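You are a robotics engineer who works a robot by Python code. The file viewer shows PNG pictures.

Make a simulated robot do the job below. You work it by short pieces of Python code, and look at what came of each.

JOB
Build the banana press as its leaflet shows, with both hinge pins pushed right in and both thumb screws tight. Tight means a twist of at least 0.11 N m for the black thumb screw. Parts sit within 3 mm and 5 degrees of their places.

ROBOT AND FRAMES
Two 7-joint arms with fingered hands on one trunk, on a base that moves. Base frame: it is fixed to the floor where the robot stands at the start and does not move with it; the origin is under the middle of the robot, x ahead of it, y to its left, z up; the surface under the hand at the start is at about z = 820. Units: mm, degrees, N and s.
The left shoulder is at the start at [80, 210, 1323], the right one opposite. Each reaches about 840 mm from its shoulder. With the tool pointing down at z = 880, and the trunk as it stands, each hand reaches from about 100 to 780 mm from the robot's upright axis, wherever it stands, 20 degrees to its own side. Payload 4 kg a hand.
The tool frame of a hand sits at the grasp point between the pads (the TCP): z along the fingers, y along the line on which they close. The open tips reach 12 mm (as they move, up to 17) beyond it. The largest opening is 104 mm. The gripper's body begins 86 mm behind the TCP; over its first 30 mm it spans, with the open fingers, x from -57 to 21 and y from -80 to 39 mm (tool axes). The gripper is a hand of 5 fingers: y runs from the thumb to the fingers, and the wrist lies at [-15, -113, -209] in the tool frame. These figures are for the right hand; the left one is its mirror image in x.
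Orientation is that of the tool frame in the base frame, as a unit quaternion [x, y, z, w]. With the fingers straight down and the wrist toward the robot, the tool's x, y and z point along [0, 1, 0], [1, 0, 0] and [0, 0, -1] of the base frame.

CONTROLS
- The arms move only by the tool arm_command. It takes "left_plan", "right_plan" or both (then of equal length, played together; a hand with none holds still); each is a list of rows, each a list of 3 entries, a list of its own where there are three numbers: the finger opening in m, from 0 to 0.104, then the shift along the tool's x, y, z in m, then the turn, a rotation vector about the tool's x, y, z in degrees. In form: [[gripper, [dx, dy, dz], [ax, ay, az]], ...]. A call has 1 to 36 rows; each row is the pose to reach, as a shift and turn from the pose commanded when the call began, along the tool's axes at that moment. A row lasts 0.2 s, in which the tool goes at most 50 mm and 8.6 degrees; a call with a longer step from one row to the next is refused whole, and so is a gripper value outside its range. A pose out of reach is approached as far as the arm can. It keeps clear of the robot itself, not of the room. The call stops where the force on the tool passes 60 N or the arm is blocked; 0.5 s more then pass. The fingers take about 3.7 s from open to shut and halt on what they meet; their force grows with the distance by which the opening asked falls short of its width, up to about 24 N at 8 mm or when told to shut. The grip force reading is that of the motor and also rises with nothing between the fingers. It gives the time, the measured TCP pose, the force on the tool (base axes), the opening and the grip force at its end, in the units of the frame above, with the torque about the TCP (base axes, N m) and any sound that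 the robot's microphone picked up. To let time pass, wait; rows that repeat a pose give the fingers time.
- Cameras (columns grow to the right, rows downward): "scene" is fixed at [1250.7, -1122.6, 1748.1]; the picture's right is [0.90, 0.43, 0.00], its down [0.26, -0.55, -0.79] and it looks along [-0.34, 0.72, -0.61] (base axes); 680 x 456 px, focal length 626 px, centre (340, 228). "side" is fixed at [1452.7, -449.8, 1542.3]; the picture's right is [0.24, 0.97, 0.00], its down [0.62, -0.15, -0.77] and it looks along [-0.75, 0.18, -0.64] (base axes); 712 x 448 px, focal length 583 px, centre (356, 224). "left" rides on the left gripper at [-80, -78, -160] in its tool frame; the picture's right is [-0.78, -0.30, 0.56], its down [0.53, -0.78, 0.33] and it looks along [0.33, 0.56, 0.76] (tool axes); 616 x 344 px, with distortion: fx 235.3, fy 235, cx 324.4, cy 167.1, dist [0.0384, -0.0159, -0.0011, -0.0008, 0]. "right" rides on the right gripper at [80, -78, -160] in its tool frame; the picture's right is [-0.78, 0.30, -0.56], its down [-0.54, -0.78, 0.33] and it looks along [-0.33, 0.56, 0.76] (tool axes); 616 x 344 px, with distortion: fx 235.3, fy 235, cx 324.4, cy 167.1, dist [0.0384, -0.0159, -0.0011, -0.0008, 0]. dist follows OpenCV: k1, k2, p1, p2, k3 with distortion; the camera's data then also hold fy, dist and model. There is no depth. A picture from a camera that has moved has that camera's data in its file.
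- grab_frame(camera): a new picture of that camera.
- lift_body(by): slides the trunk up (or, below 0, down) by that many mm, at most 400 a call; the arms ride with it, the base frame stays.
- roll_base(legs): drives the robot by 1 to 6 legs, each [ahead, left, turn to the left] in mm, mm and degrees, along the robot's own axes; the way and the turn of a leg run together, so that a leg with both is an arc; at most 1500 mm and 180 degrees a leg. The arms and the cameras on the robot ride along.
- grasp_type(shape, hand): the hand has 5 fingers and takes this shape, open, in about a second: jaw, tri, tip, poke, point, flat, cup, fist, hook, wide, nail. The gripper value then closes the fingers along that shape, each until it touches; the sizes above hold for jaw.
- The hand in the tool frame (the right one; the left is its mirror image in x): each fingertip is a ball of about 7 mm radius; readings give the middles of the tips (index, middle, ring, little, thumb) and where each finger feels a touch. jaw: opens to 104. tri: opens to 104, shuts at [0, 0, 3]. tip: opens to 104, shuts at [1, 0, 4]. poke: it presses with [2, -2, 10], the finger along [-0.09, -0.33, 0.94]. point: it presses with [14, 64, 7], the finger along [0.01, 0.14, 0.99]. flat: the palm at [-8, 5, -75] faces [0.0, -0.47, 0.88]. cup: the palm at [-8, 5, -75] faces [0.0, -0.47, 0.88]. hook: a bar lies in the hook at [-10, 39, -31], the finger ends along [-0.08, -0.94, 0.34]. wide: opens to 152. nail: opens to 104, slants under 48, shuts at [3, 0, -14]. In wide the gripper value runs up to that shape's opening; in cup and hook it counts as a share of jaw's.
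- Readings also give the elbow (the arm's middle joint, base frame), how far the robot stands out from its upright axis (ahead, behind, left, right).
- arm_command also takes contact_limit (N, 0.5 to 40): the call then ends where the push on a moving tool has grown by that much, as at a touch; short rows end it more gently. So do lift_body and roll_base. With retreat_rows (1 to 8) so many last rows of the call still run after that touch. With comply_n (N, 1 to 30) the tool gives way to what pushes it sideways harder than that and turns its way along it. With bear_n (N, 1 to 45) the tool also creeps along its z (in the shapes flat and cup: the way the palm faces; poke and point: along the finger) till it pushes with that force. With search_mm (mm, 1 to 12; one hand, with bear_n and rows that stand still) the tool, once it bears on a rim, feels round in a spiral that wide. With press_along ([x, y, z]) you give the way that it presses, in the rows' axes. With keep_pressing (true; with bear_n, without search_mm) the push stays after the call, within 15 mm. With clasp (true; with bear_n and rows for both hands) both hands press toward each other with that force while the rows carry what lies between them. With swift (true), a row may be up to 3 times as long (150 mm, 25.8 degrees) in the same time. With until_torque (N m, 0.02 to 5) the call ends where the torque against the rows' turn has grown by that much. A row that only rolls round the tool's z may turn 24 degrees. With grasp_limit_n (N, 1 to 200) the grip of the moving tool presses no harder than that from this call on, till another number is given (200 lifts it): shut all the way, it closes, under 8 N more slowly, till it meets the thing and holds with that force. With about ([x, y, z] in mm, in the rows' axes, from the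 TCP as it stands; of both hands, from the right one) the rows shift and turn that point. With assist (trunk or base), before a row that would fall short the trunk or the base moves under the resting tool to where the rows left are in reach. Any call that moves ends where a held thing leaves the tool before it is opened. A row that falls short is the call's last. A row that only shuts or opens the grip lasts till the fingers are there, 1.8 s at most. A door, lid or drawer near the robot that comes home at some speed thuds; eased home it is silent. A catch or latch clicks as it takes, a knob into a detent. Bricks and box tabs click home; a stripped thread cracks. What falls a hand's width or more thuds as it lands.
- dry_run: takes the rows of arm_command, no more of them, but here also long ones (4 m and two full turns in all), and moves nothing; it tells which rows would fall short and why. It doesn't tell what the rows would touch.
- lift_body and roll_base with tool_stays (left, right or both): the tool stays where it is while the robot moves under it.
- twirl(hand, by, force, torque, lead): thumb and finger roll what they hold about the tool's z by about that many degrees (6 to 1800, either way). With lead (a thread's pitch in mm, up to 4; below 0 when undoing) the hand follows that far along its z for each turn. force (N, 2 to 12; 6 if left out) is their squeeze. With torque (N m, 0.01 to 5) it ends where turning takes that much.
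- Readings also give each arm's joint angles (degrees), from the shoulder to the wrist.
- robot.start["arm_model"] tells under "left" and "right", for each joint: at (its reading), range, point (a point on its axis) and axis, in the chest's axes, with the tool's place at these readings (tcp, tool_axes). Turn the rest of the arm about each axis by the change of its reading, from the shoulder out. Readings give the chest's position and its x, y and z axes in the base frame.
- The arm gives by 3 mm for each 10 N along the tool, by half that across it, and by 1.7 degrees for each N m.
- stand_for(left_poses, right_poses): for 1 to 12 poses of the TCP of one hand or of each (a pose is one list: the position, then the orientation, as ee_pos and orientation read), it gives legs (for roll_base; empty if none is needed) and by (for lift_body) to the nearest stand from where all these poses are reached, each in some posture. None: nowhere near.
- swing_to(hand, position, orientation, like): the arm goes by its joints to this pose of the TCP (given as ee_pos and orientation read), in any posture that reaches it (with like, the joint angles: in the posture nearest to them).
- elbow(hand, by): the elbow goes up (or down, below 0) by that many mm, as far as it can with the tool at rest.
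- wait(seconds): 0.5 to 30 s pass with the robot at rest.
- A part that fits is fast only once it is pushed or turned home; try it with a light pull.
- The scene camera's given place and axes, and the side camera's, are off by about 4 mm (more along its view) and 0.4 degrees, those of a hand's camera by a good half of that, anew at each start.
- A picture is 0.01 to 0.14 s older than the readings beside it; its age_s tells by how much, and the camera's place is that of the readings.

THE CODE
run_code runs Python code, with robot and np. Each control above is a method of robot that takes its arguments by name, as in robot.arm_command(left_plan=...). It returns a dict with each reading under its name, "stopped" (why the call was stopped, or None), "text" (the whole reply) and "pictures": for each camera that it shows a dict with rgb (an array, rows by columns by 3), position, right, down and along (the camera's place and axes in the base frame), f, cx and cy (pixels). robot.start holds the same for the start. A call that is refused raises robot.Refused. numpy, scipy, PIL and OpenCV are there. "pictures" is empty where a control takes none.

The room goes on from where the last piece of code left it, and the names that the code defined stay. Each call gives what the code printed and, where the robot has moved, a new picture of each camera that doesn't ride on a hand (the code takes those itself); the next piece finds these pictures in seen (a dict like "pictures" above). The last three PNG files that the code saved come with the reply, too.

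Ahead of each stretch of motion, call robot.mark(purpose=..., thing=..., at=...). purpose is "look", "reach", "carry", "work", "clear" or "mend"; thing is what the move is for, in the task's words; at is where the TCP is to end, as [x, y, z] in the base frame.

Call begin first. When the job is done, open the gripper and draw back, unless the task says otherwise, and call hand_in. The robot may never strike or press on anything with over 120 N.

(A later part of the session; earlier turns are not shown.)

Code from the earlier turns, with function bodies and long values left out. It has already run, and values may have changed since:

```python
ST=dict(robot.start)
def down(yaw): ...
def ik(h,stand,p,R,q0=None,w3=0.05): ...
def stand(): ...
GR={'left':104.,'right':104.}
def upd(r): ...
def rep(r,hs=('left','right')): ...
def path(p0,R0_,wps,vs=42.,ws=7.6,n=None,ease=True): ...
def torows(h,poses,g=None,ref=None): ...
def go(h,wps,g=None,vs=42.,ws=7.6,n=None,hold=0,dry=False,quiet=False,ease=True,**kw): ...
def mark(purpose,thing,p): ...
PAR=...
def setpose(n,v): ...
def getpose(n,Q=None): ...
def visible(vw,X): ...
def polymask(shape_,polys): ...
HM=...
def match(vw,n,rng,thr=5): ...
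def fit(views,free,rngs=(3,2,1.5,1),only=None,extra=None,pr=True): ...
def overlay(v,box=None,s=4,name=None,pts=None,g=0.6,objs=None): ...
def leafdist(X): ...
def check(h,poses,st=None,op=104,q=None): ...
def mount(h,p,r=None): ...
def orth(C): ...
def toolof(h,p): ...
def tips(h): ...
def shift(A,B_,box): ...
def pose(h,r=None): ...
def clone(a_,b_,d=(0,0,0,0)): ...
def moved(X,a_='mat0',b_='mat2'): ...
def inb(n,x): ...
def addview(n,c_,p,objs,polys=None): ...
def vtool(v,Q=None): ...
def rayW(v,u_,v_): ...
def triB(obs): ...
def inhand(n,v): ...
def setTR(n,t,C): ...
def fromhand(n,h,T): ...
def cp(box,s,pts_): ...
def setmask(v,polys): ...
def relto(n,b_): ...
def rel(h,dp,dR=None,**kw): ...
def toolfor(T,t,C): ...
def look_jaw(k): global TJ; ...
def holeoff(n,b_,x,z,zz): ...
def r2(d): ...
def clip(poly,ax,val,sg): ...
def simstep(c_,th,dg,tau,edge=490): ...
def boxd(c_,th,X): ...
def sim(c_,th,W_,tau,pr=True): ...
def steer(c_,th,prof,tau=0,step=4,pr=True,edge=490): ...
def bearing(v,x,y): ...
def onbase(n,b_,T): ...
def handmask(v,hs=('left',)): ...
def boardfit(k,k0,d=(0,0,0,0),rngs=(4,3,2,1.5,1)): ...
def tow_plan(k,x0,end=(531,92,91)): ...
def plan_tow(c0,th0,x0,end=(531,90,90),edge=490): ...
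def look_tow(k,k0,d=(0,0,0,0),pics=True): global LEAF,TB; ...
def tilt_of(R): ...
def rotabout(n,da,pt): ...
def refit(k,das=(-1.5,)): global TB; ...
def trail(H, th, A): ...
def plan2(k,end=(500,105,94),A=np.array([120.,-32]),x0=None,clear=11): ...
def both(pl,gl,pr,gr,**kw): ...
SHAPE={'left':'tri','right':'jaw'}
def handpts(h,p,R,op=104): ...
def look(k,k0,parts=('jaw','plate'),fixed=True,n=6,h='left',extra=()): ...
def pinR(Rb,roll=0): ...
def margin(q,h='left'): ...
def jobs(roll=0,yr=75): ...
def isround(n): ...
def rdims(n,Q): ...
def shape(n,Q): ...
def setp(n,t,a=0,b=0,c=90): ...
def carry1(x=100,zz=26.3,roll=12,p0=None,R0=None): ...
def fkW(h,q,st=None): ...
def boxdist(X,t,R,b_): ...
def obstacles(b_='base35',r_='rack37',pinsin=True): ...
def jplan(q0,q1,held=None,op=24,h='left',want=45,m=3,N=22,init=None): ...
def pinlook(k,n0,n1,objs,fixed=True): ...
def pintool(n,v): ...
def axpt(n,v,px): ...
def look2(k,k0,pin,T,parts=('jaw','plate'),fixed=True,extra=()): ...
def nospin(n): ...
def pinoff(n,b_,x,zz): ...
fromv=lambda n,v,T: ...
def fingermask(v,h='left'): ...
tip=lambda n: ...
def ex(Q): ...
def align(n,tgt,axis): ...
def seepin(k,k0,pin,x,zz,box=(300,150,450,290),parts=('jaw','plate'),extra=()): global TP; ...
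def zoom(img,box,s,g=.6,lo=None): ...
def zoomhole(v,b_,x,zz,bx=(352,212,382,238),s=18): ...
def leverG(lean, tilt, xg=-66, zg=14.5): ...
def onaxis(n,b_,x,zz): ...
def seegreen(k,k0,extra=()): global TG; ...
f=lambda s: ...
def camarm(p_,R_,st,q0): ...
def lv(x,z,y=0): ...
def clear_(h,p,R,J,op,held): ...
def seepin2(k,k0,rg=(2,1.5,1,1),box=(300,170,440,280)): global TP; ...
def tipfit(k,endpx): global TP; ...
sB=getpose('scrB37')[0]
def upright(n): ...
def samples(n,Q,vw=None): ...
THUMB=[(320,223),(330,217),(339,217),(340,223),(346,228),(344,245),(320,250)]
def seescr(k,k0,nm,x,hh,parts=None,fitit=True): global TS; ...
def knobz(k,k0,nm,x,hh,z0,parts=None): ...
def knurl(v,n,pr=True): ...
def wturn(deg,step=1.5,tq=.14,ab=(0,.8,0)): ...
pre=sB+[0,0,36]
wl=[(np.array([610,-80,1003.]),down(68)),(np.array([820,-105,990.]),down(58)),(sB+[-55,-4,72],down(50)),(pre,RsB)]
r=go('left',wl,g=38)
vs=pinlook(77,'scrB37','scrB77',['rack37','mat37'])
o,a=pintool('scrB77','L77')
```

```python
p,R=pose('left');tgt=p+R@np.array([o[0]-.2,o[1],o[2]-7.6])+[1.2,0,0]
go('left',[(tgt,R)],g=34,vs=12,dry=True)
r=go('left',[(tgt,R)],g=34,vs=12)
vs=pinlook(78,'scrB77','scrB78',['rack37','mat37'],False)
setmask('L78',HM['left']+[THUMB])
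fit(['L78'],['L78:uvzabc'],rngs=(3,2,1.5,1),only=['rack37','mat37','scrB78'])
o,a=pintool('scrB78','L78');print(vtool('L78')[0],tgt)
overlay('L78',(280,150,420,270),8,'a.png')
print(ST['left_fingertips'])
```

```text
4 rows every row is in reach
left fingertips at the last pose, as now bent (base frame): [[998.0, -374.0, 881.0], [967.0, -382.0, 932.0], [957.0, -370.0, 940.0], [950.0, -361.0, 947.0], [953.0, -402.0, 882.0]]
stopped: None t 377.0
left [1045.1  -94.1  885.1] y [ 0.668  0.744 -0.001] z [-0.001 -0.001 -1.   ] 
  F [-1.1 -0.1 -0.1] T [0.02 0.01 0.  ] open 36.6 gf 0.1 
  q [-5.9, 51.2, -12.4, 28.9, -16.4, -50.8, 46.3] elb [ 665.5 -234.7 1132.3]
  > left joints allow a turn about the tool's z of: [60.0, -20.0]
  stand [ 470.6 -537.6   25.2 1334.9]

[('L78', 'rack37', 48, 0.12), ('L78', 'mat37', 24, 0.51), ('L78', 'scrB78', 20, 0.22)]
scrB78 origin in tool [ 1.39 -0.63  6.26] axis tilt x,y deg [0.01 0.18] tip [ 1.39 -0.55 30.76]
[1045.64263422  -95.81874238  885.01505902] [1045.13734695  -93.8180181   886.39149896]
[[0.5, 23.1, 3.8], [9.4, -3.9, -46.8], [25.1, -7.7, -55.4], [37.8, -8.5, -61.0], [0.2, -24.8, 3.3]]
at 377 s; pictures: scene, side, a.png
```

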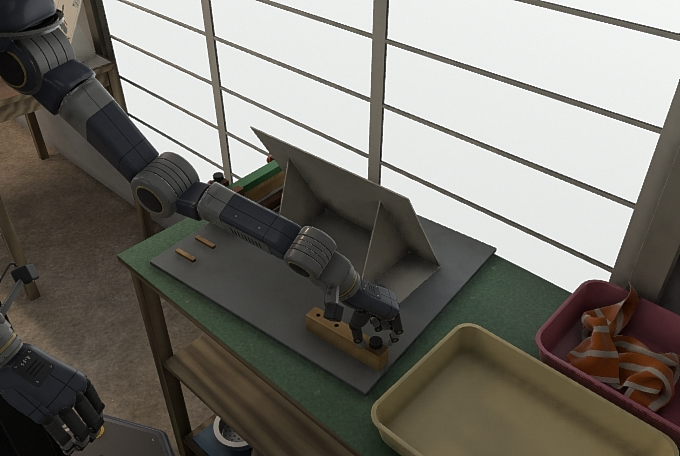

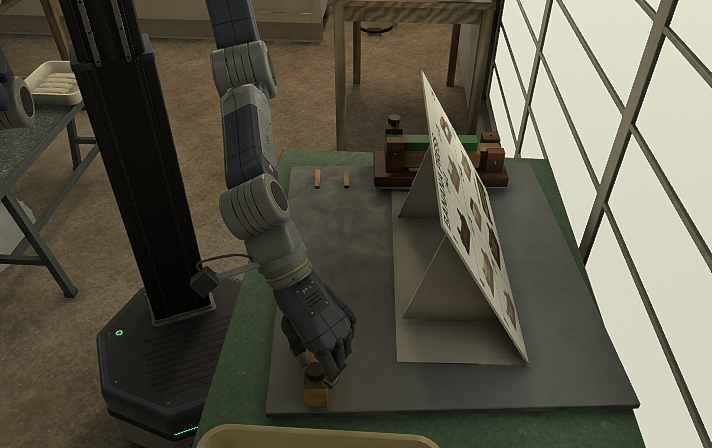

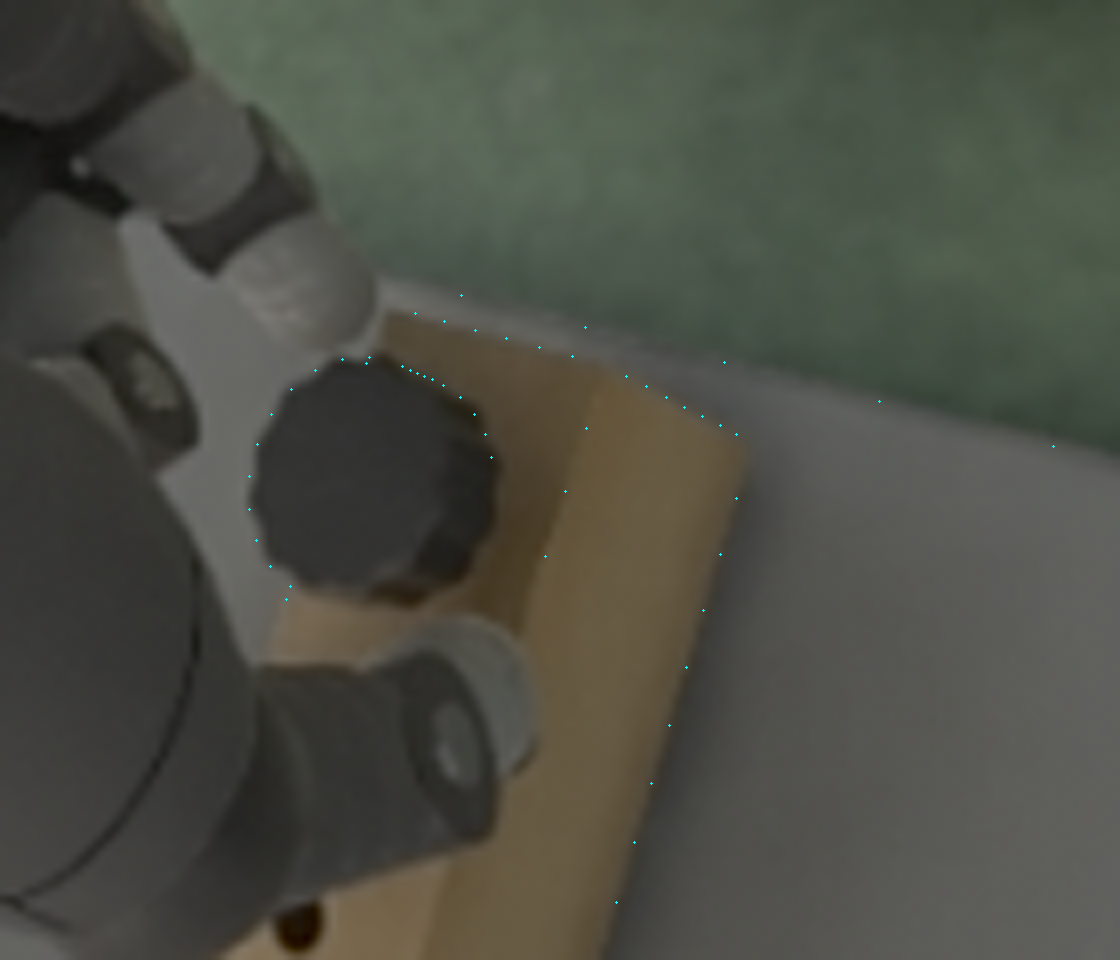

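```python
d=[.001,-.0003,-.0011]
r=upd(robot.arm_command(left_plan=[[.034,d,[0,0,0]],[.014,d,[0,0,0]],[.014,d,[0,0,0]]],grasp_limit_n=8));GR['left']=14;rep(r,('left',));print(ST['left_fingertips'])
print(r['text'][-900:])
vs=pinlook(79,'scrB78','scrB79',['rack37','mat37'],False)
setmask('L79',HM['left']+[THUMB])
fit(['L79'],['L79:uvzabc'],rngs=(3,2,1.5,1),only=['rack37','mat37','scrB79'])
o,a=pintool('scrB79','L79');print(vtool('L79')[0])
overlay('L79',(280,150,420,270),8,'a.png')
```

```text
stopped: None t 378.9
left [1043.5  -94.4  885.5] y [ 0.668  0.744 -0.001] z [-0.001 -0.001 -1.   ] 
  F [ 0.2  0.3 -0.2] T [-0.02 -0.04  0.  ] open 22.3 gf 8.0 
  q [-5.8, 51.0, -12.4, 29.4, -16.4, -51.0, 46.2] elb [ 662.7 -237.4 1130.1]
  > left_mean force: [-0.16, -0.48, 0.17]
  > left_touch: [[0.1, 12.2, 3.9], -, -, -, [0.3, -12.2, 3.1]]
  > right_mean force: [0.02, 0.12, -0.02]
  > left joints allow a turn about the tool's z of: [60.0, -20.0]
  stand [ 470.6 -537.6   25.2 1334.9]
[[0.0, 15.9, 3.1], [7.7, -3.9, -53.6], [24.5, -7.2, -61.0], [35.8, -7.5, -67.3], [0.2, -18.2, 3.1]]
.1]]
left_joint angles: [-5.8, 51.0, -12.4, 29.4, -16.4, -51.0, 46.2]
left_elbow: [568.0, -415.8, 1130.1]
right_ee_pos: [713.9, -816.8, 1029.5]
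right_orientation: [0.649, 0.761, -0.007, 0.001]
right_wrist_force: [-0.7, 1.0, 0.2]
right_mean force: [0.02, 0.12, -0.02]
right_torque: [0.03, 0.01, 0.02]
right_opening: 30.6
right_grasp_force: 0.0
right_shape: jaw
right_fingertips: [[6.4, 21.9, 4.6], [-12.2, 21.6, 3.0], [-27.3, 21.4, -0.3], [-41.3, 24.1, -12.3], [0.4, -22.7, 2.4]]
right_joint angles: [17.8, -2.1, -8.1, 131.3, 5.2, -93.0, -8.3]
right_elbow: [384.4, -840.3, 1040.0]
left joints allow a turn about the tool's z of: [60.0, -20.0]
trunk travel left (down, up): [-710.0, 130.0]
robot x, y, heading: [298.5, -649.1, 8.7]
stands out: [749.0, 270.0, 281.0, 292.0]
chest position: [305.5, -649.9, 1334.9]
chest axes: [[0.9881, 0.1537, -0.0025], [-0.1537, 0.9881, 0.0002], [0.0025, 0.0002, 1.0]]

[('L79', 'rack37', 49, 0.12), ('L79', 'mat37', 16, 0.19), ('L79', 'scrB79', 20, 0.2)]
scrB79 origin in tool [ 0.34 -0.15  6.78] axis tilt x,y deg [-0.01  0.15] tip [ 0.34 -0.08 31.28]
[1044.54646446  -95.47994096  885.53801651]
at 379 s; pictures: scene, side, a.png
```

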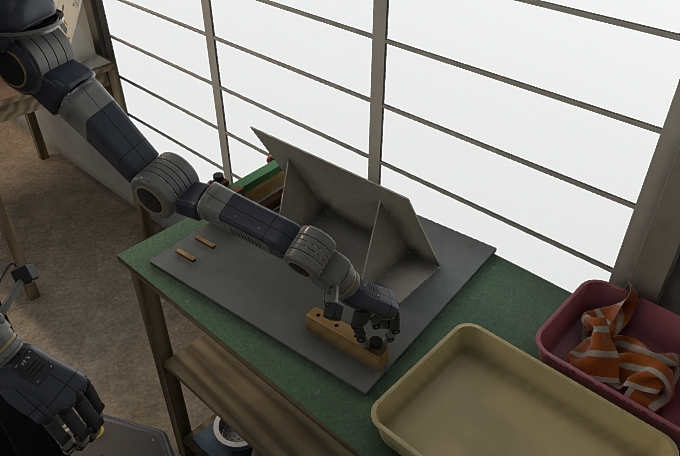

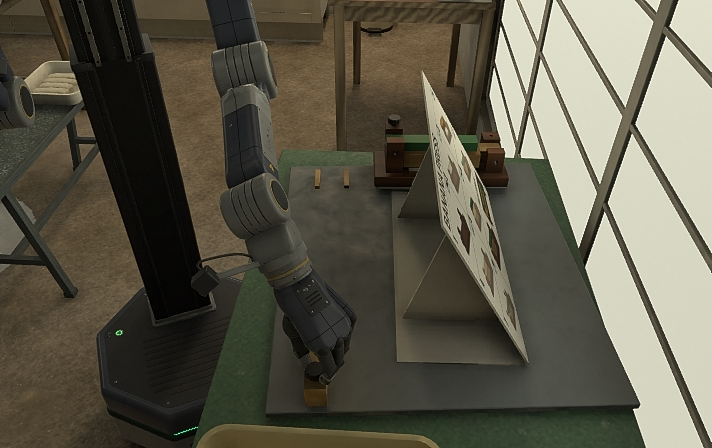

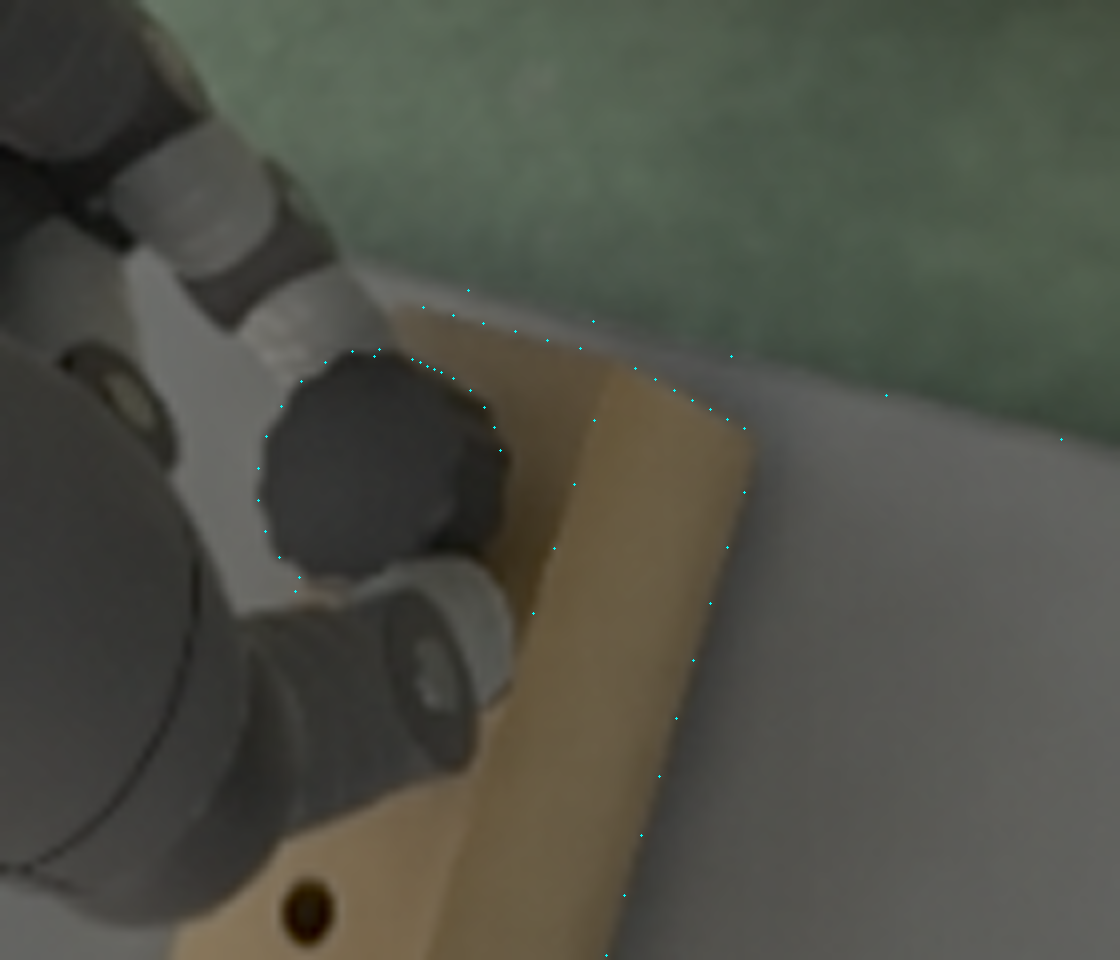

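```python
TS=inhand('scrB79','L79')
p,R=pose('left');hov=inb('base76',(100,PAR['sy'],PAR['hl']+42));print(hov)
wc=[(p+[0,0,40],R),(np.array([1000,-99.,960]),down(49)),(np.array([800,-105.,1000]),down(56)),(np.array([600,-75.,1015]),down(66)),(np.array([490,-5.,1018]),down(73)),(np.array([465,90.,1005]),down(76)),(hov+[-1,-25,14],down(78)),(hov,down(78))]
ps=path(p,R,wc,42,7.6,None,True);print(len(ps))
q=ST['left_joint angles']
for pp,RR in ps:
    q,e,J=ik('left',stand(),pp,RR,q);print(pp.round(),q,e,np.round(clear_('left',pp,RR,J,24,None)))
```

```text
[469.86464547 209.72322029 954.45847415]
23
[1043.  -94.  904.] [ -6.  52. -10.  31. -17. -53.  44.] 0.0 [139.  72.  53. 297. 266.   5. 123. 310.  82.]
[1040.  -95.  935.] [ -6.  51.  -8.  38. -17. -59.  41.] 0.0 [123. 103.  84. 293. 263.  36. 120. 306.  82.]
[1006.  -99.  957.] [ -5.  44.  -7.  54. -17. -68.  37.] 0.0 [109. 125. 106. 272. 245.  58.  95. 283.  82.]
[ 968. -101.  971.] [ -4.  37.  -6.  67. -17. -74.  35.] 0.0 [105. 139. 120. 258. 234.  72.  71. 266.  83.]
[ 929. -102.  981.] [ -3.  31.  -5.  79. -18. -79.  33.] 0.0 [103. 149. 130. 250. 229.  81.  59. 255.  83.]
[ 889. -104.  988.] [ -2.  26.  -4.  88. -18. -83.  31.] 0.0 [101. 156. 137. 247. 229.  89.  62. 248.  83.]
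[ 849. -105.  994.] [ -1.  20.  -3.  97. -18. -86.  30.] 0.0 [100. 162. 143. 248. 232.  97.  65. 246.  83.]
[ 809. -105.  999.] [  0.  14.  -2. 106. -18. -88.  28.] 0.0 [ 99. 162. 148. 252. 239. 117.  68. 248.  83.]
[ 769. -104. 1003.] [  2.   9.  -0. 113. -18. -89.  26.] 0.0 [ 98. 161. 152. 248. 222. 144.  69. 256.  82.]
[ 729. -100. 1007.] [  4.   4.   2. 120. -17. -90.  23.] 0.0 [ 93. 163. 156. 217. 190. 177.  68. 262.  83.]
[ 689.  -95. 1010.] [  7.  -2.   4. 125. -14. -89.  20.] 0.0 [ 87. 171. 159. 190. 162. 212.  63. 228.  82.]
[ 649.  -87. 1013.] [ 12.  -6.   8. 130. -11. -88.  16.] 0.0 [ 79. 181. 162. 166. 132. 248.  57. 197.  83.]
[ 610.  -78. 1015.] [ 17. -10.  12. 133.  -5. -87.  11.] 0.0 [ 70. 183. 164. 150. 103. 285.  55. 167.  83.]
[ 572.  -65. 1016.] [ 24. -12.  17. 135.   1. -86.   4.] 0.0 [ 60. 184. 165. 142.  81. 323.  63. 134.  82.]
[ 536.  -47. 1017.] [ 32. -11.  21. 134.   8. -87.  -5.] 0.0 [ 53. 185. 166. 142.  73. 359.  84. 105.  82.]
[ 504.  -23. 1018.] [ 40.  -6.  24. 130.  12. -89. -13.] 0.0 [ 45. 185. 167. 142.  70. 395. 112.  87.  80.]
[ 482.   11. 1017.] [ 46.   2.  24. 124.  12. -91. -18.] 0.0 [ 49. 168. 166. 142.  70. 423. 133.  82.  77.]
[ 470.   50. 1012.] [ 51.   9.  22. 116.  11. -90. -21.] 0.0 [ 61. 159. 153. 137.  65. 415. 144.  77.  76.]
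[ 465.   89. 1005.] [ 54.  15.  19. 108.   9. -87. -21.] 0.0 [ 72. 158. 146. 130.  58. 404. 152.  83.  77.]
[466. 128. 994.] [ 56.  20.  16.  99.   8. -83. -21.] 0.0 [ 46. 162. 143. 118.  46. 398. 151. 102.  79.]
[468. 165. 978.] [ 58.  24.  14.  89.   6. -78. -20.] 0.0 [ 33. 146. 127. 103.  31. 397. 137. 127.  80.]
[469. 194. 964.] [ 60.  28.  12.  81.   6. -73. -19.] 0.0 [ 41. 132. 113.  88.  16. 397. 126. 144.  81.]
[470. 210. 954.] [ 61.  30.  10.  76.   6. -70. -19.] 0.0 [ 49. 122. 103.  79.   7. 401. 121. 152.  82.]
at 379 s; pictures: none, as the robot has not moved
```

```python
p,R=pose('left')
ps=[(p+[0,0,z],R) for z in (4,11,20,30,42)]
ps+=path(ps[-1][0],R,wc[1:],42,7.6,None,True)
rows=torows('left',ps,14);print(len(rows),robot.dry_run(left_plan=rows)['text'][:100])
mark('carry','second thumb screw',inb('base76',(100,PAR['sy'],PAR['hl']+20)))
r=upd(robot.arm_command(left_plan=rows));rep(r,('left',))
vs=seescr(80,76,'scrB',100,'hl')
```

```text
27 every row is in reach
left fingertips at the last pose, as now bent (base frame): [[518.0, 81.0, 952
stopped: None t 385.5
left [470.  207.8 955.3] y [ 0.211  0.977 -0.001] z [-0.001 -0.    -1.   ] 
  F [-0.4 -0.8  0.7] T [ 0.   -0.01  0.04] open 22.3 gf 7.7 
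  q [48.8, 32.3, 29.9, 76.5, 0.5, -71.3, -27.0] elb [ 513.  -174.7 1069.5]
  > left_touch: [[-0.2, 11.3, 4.6], -, -, -, [-0.4, -12.3, 3.5]]
  > left joints allow a turn about the tool's z of: [90.0, -130.0]
  stand [ 470.6 -537.6   25.2 1334.2]
scrB80 knob [-1.62 -0.26 36.54] tip [-1.55 -0.28 12.04]
scrB80.u=470.41(0.37) scrB80.v=208.06(0.43) scrB80.z=948.38(0.57)
[('L80', 'base80', 94, 0.25), ('L80', 'green80', 44, 0.27), ('L80', 'scrB80', 36, 0.31), ('SC80', 'base80', 238, 0.25), ('SC80', 'green80', 76, 0.12), ('SD80', 'base80', 314, 0.25), ('SD80', 'green80', 54, 0.12), ('SD80', 'scrB80', 28, 0.23)]
scrB80 knob [-1.68 -0.48 35.93] tip [-1.61 -0.5  11.43]
scrB80 origin in tool [ 0.09 -0.22  7.26] axis tilt x,y deg [-0.01  0.15] tip [ 0.08 -0.16 31.76]
hole in tool [ 0.98  1.27 43.19]
at 386 s; pictures: scene, side, b.png, a.png
```

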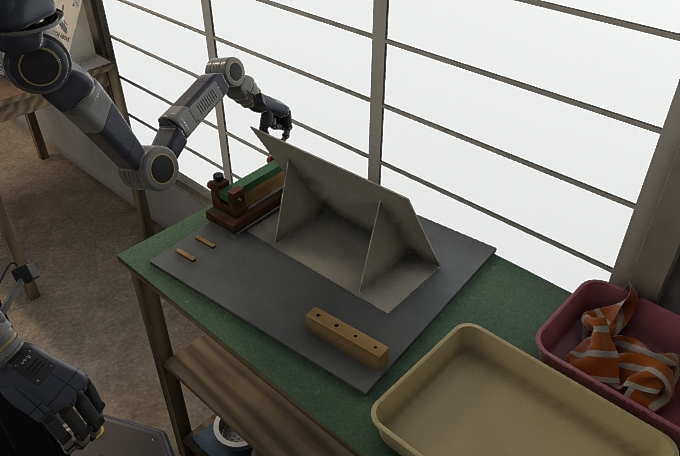

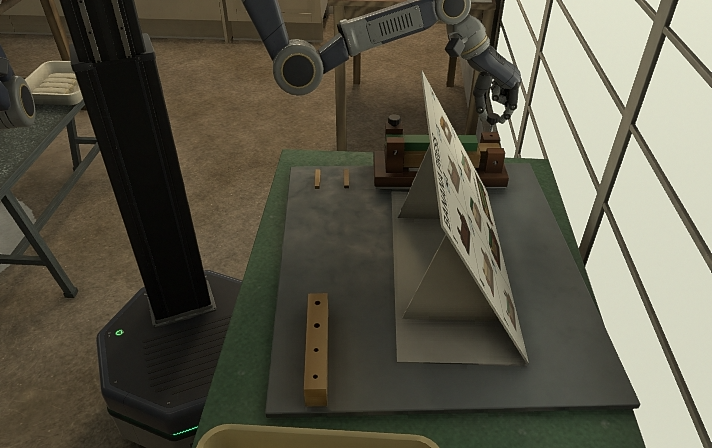

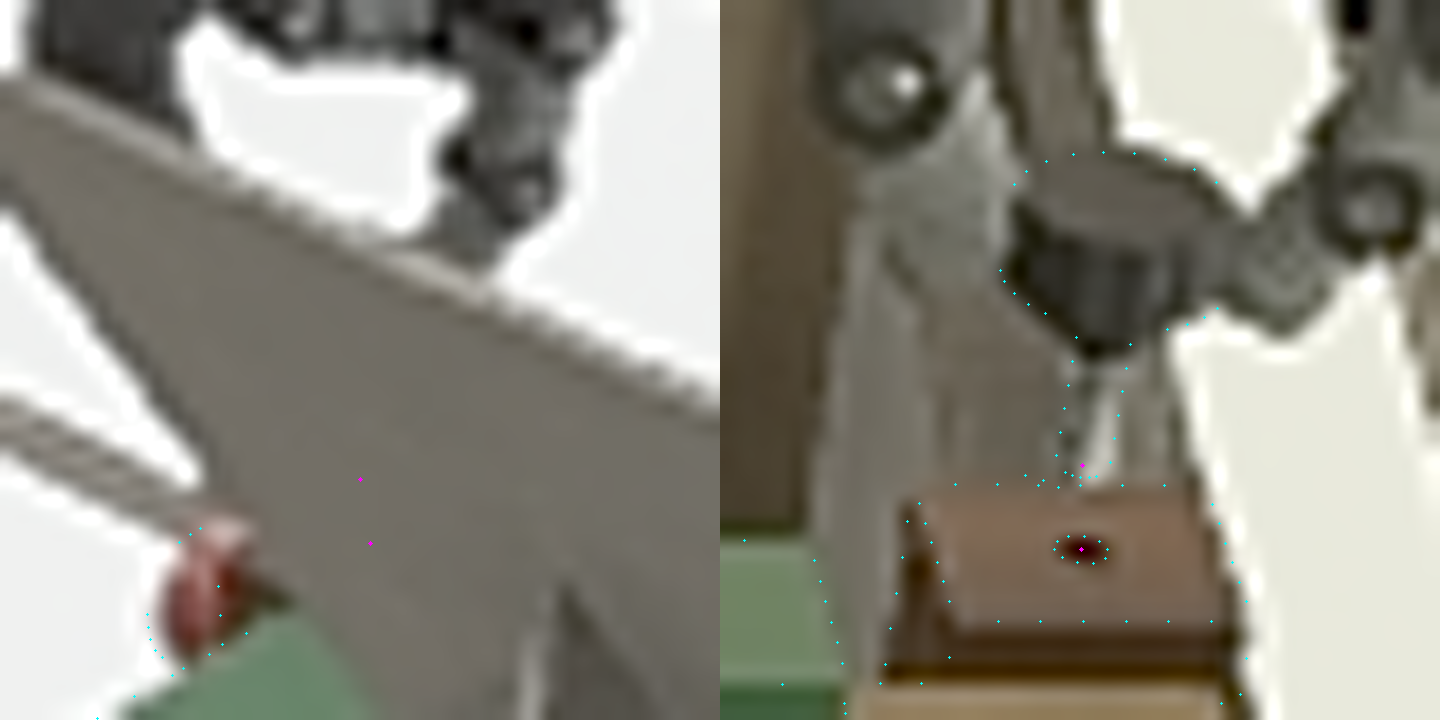

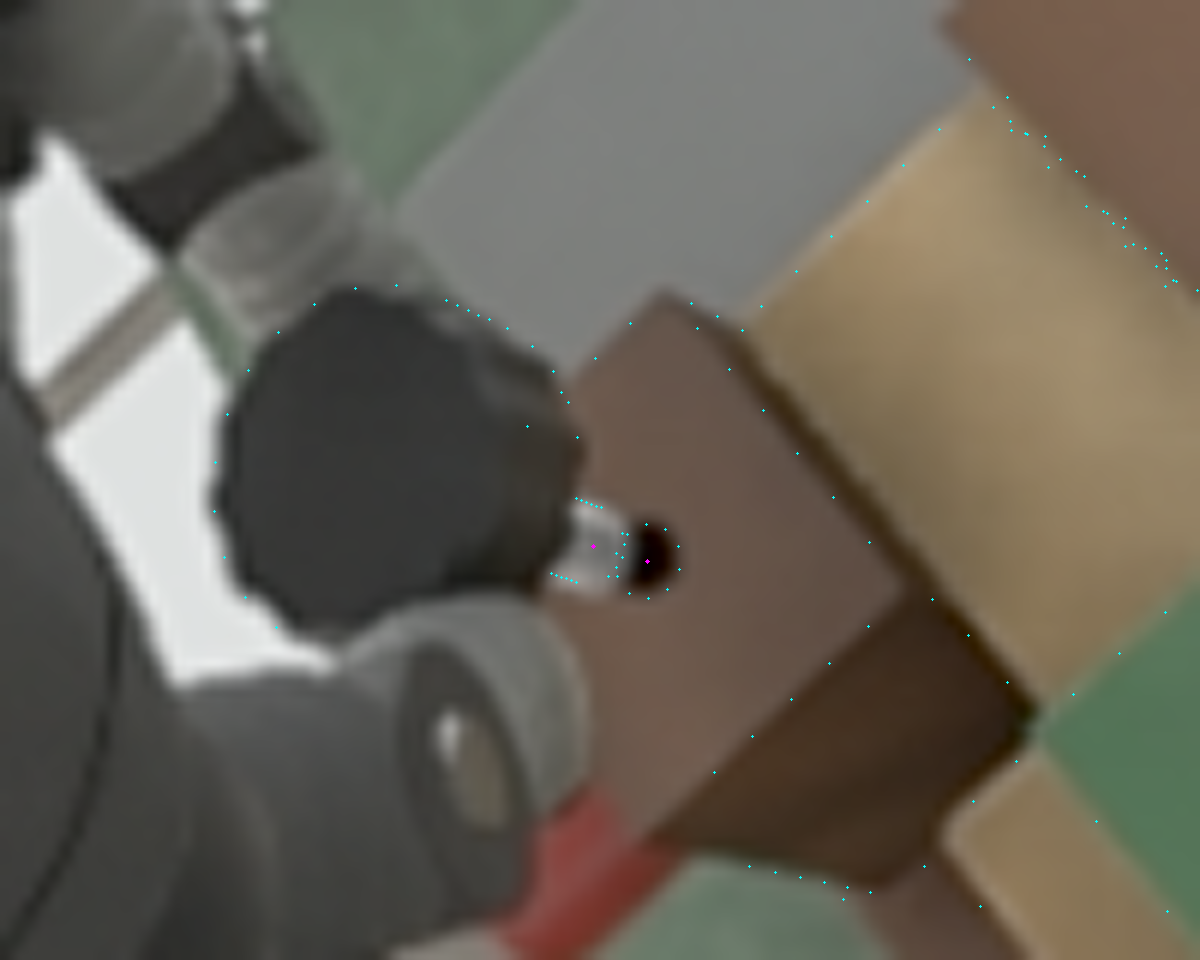

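```python
r=rel('left',[-.2,1.5,-8.5],vs=5,contact_limit=2)
vs=seescr(81,80,'scrB',100,'hl')
```

```text
stopped: None t 386.4
left [469.8 210.6 945.4] y [ 0.211  0.977 -0.002] z [-0.    -0.002 -1.   ] 
  F [ 0.   0.3 -0.8] T [-0.01  0.01  0.03] open 22.3 gf 7.9 
  q [49.1, 32.1, 30.0, 74.7, 0.8, -69.5, -27.4] elb [ 505.  -181.2 1070.5]
  > left_touch: [[0.0, 12.5, 4.2], -, -, -, [0.2, -12.7, 2.8]]
  > left joints allow a turn about the tool's z of: [90.0, -120.0]
  stand [ 470.6 -537.6   25.2 1334.2]
scrB81 knob [ 0.71  0.28 25.77] tip [0.72 0.23 1.27]
scrB81.u=469.49(0.34) scrB81.v=210.41(0.40) scrB81.z=938.01(0.56)
[('L81', 'base81', 83, 0.28), ('L81', 'green81', 38, 0.4), ('L81', 'scrB81', 36, 0.25), ('SC81', 'base81', 238, 0.25), ('SC81', 'green81', 76, 0.12), ('SD81', 'base81', 311, 0.25), ('SD81', 'green81', 56, 0.12), ('SD81', 'scrB81', 30, 0.27)]
scrB81 knob [ 0.72  0.31 25.55] tip [0.73 0.26 1.05]
scrB81 origin in tool [ 0.07 -0.3   7.24] axis tilt x,y deg [0.   0.14] tip [ 0.07 -0.25 31.74]
hole in tool [-0.37 -0.88 32.8 ]
at 386 s; pictures: scene, side, b.png, a.png
```

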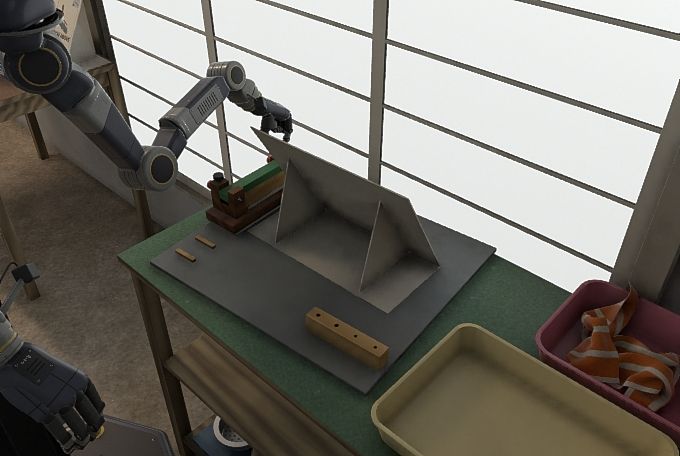

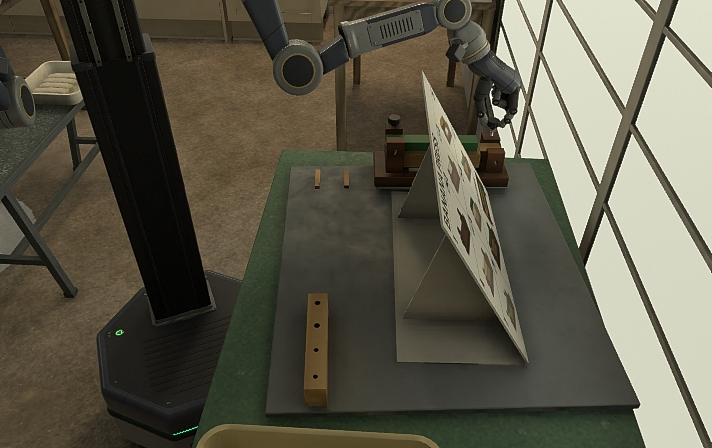

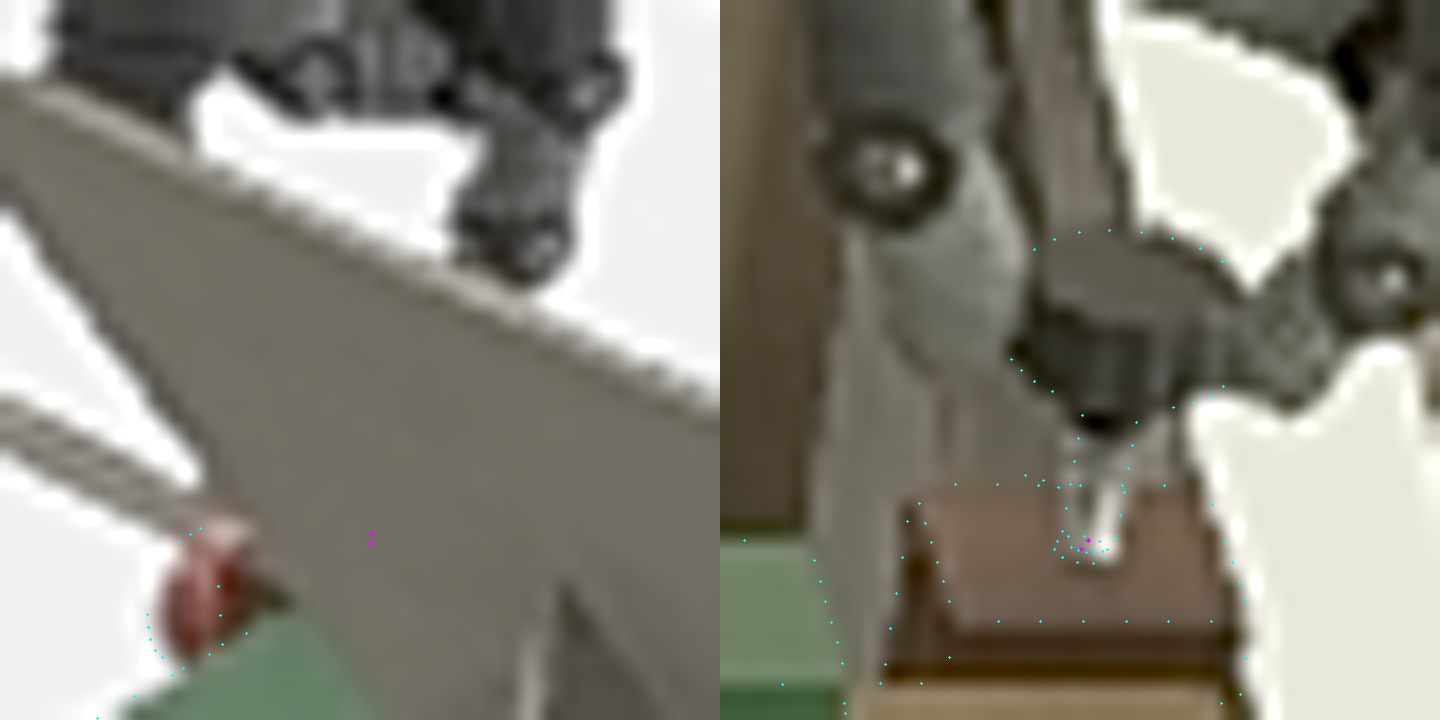

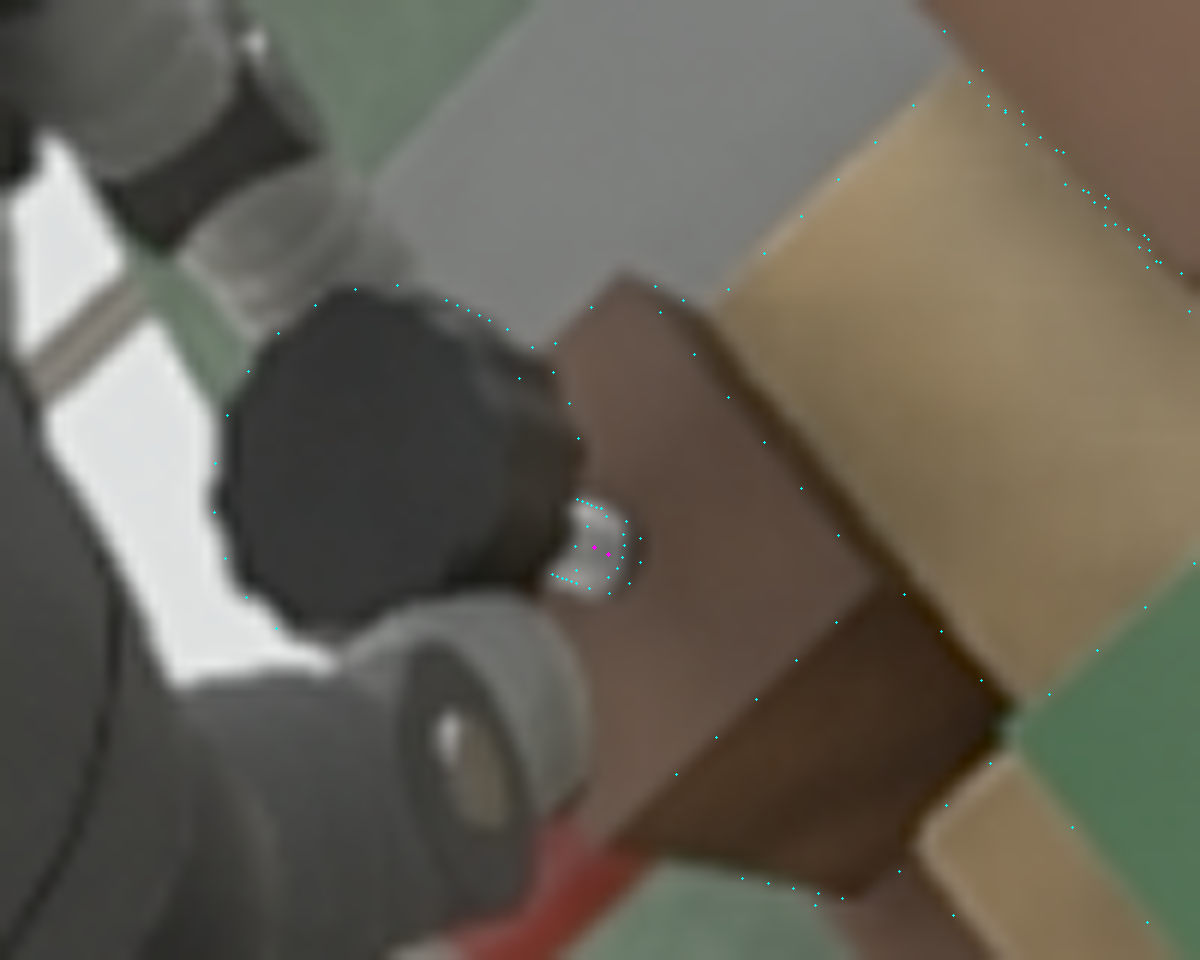

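```python
p,R=pose('left')
r=go('left',[(p+[.3,-.7,-1.0],R),(p+[.3,-.7,-15],R)],vs=2,contact_limit=2)
vs=seescr(82,81,'scrB',100,'hl')
```

```text
stopped: stopped in row 10 (left hand): the force on the tool changed by as much as was asked; the commanded pose now lies on the row's line, as far along as the tool got t 389.0
left [470.5 210.7 932.1] y [ 0.21   0.978 -0.002] z [-0.001 -0.002 -1.   ] 
  F [-1.2  1.4 -0.6] T [-0.01 -0.    0.01] open 22.3 gf 7.6 
  q [48.9, 31.0, 30.1, 73.3, 1.2, -67.1, -27.5] elb [ 503.8 -179.9 1068.5]
  > left_touch: [[-0.6, 12.1, 4.6], -, -, -, [-0.2, -12.6, 3.4]]
  > left joints allow a turn about the tool's z of: [90.0, -120.0]
  > stopped in row 10 (left hand): the force on the tool changed by as much as was asked; the commanded pose now lies on the row's line, as far along as the tool got
  stand [ 470.6 -537.6   25.2 1334.2]
scrB82 knob [ 0.22 -0.46 11.85] tip [  0.27  -0.49 -12.65]
scrB82.u=471.25(0.58) scrB82.v=208.12(0.67) scrB82.z=927.16(0.86)
[('L82', 'base82', 76, 0.36), ('L82', 'green82', 37, 0.33), ('L82', 'scrB82', 16, 0.21), ('SC82', 'base82', 239, 0.25), ('SC82', 'green82', 76, 0.12), ('SD82', 'base82', 309, 0.25), ('SD82', 'green82', 53, 0.12), ('SD82', 'scrB82', 12, 0.21)]
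scrB82 knob [-1.64 -1.37 14.7 ] tip [-1.59 -1.39 -9.8 ]
scrB82 origin in tool [-1.32 -2.05  3.82] axis tilt x,y deg [0.01 0.13] tip [-1.32 -1.99 28.32]
hole in tool [ 0.42 -0.81 18.51]
at 389 s; pictures: scene, side, b.png, a.png
```

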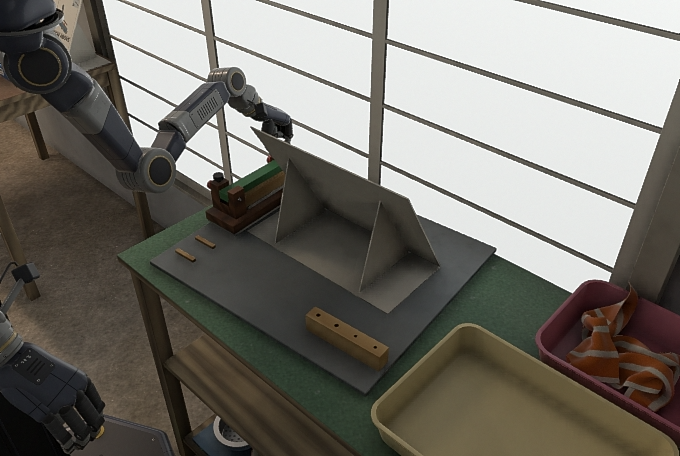

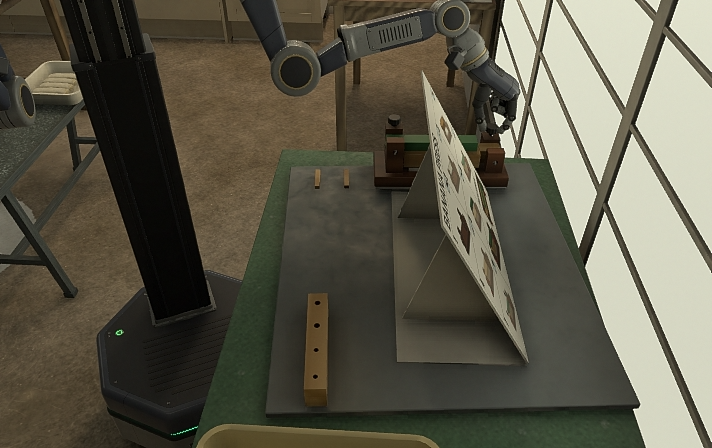

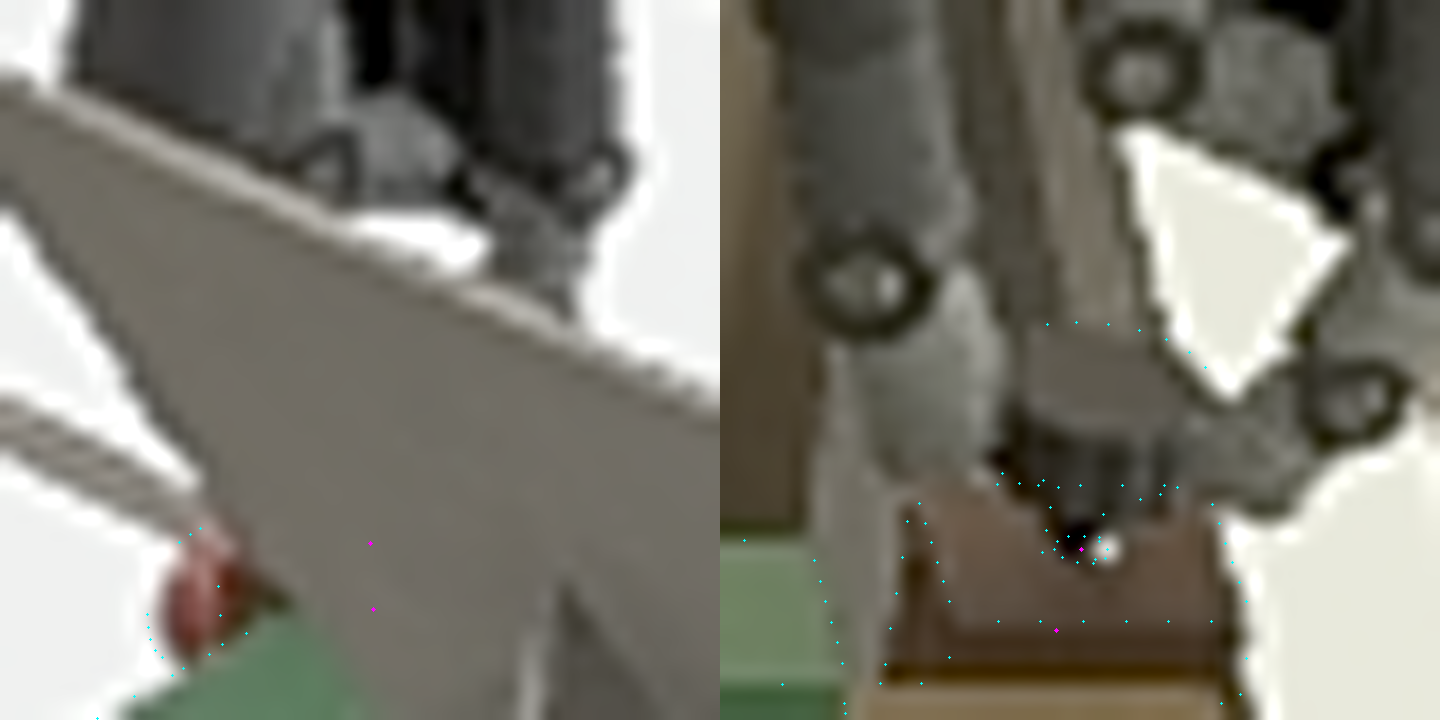

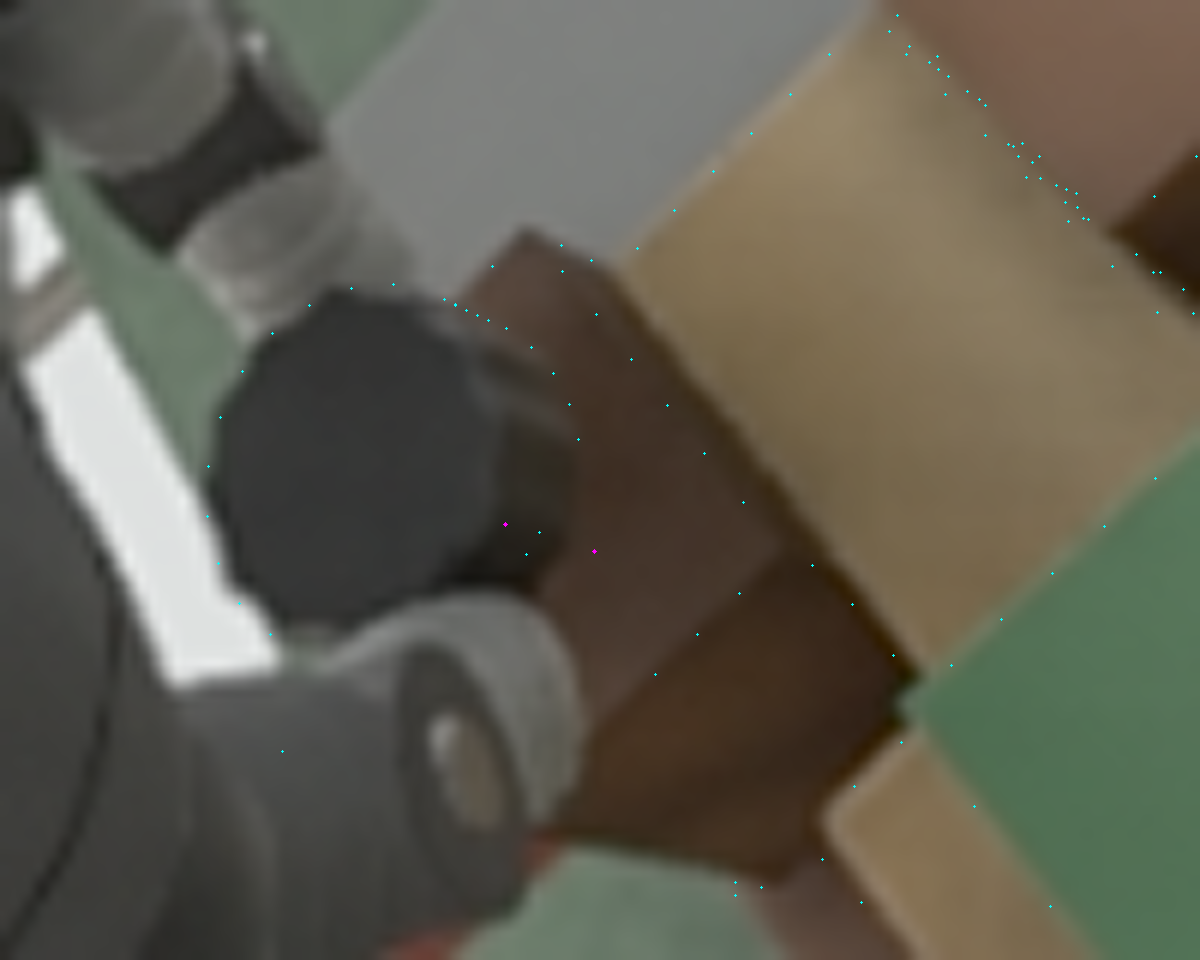

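```python
mark('work','second thumb screw',inb('base76',(100,PAR['sy'],PAR['hl']+15.7)))
r=upd(robot.twirl(hand='left',by=600,force=6,torque=0.055,lead=1.8));rep(r,('left',));print(r['text'][:500])
GR['left']=ST['left_opening']
vs=knobz(83,82,'scrB',100,'hl',9.5)
```

```text
stopped: None t 425.0
left [470.9 209.3 929.2] y [ 0.211  0.977 -0.002] z [-0.001 -0.002 -1.   ] 
  F [0.5 0.  0.1] T [ 0.02 -0.02  0.  ] open 31.1 gf 0.1 
  q [48.9, 31.0, 30.1, 73.0, 1.3, -66.7, -27.6] elb [ 501.9 -182.2 1067.5]
  > fingers rolled: 601.0
  > strokes: 18
  stand [ 470.6 -537.6   25.2 1334.2]
time: 425.0
left_ee_pos: [510.4, 67.2, 930.4]
left_orientation: [0.248, 0.969, -0.001, 0.0]
left_wrist_force: [0.5, -0.1, 0.1]
left_torque: [0.01, -0.02, 0.0]
left_opening: 31.1
left_grasp_force: 0.1
left_shape: tip
left_fingertips: [[-1.3, 20.9, 3.6], [7.9, -2.8, -50.9], [25.1, -5.8, -58.7], [36.9, -6.6, -65.6], [1.1, -21.8, 2.8]]
left_joint angles: [48.9, 31.0, 30.1, 73.0, 1.3, -66.7, -27.6]
left_elbow: [429.5, -317.2, 1067.5]
right_ee_pos: [713.3, -816.9, 1029.7]
right_orientation: [0.649, 0.
base83.u=505.18(0.23) base83.v=111.15(0.11) base83.a=92.57(0.11)
[('L83', 'base83', 74, 0.27), ('SC83', 'base83', 241, 0.23), ('SD83', 'base83', 304, 0.25)]
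knob [-0.05  0.02  9.4 ]
scrB83 origin in tool [ 1.13 -0.79  6.71] axis tilt x,y deg [-0.16  0.07] tip [ 1.07 -0.76 31.21]
at 425 s; pictures: scene, side, b.png, a.png
```

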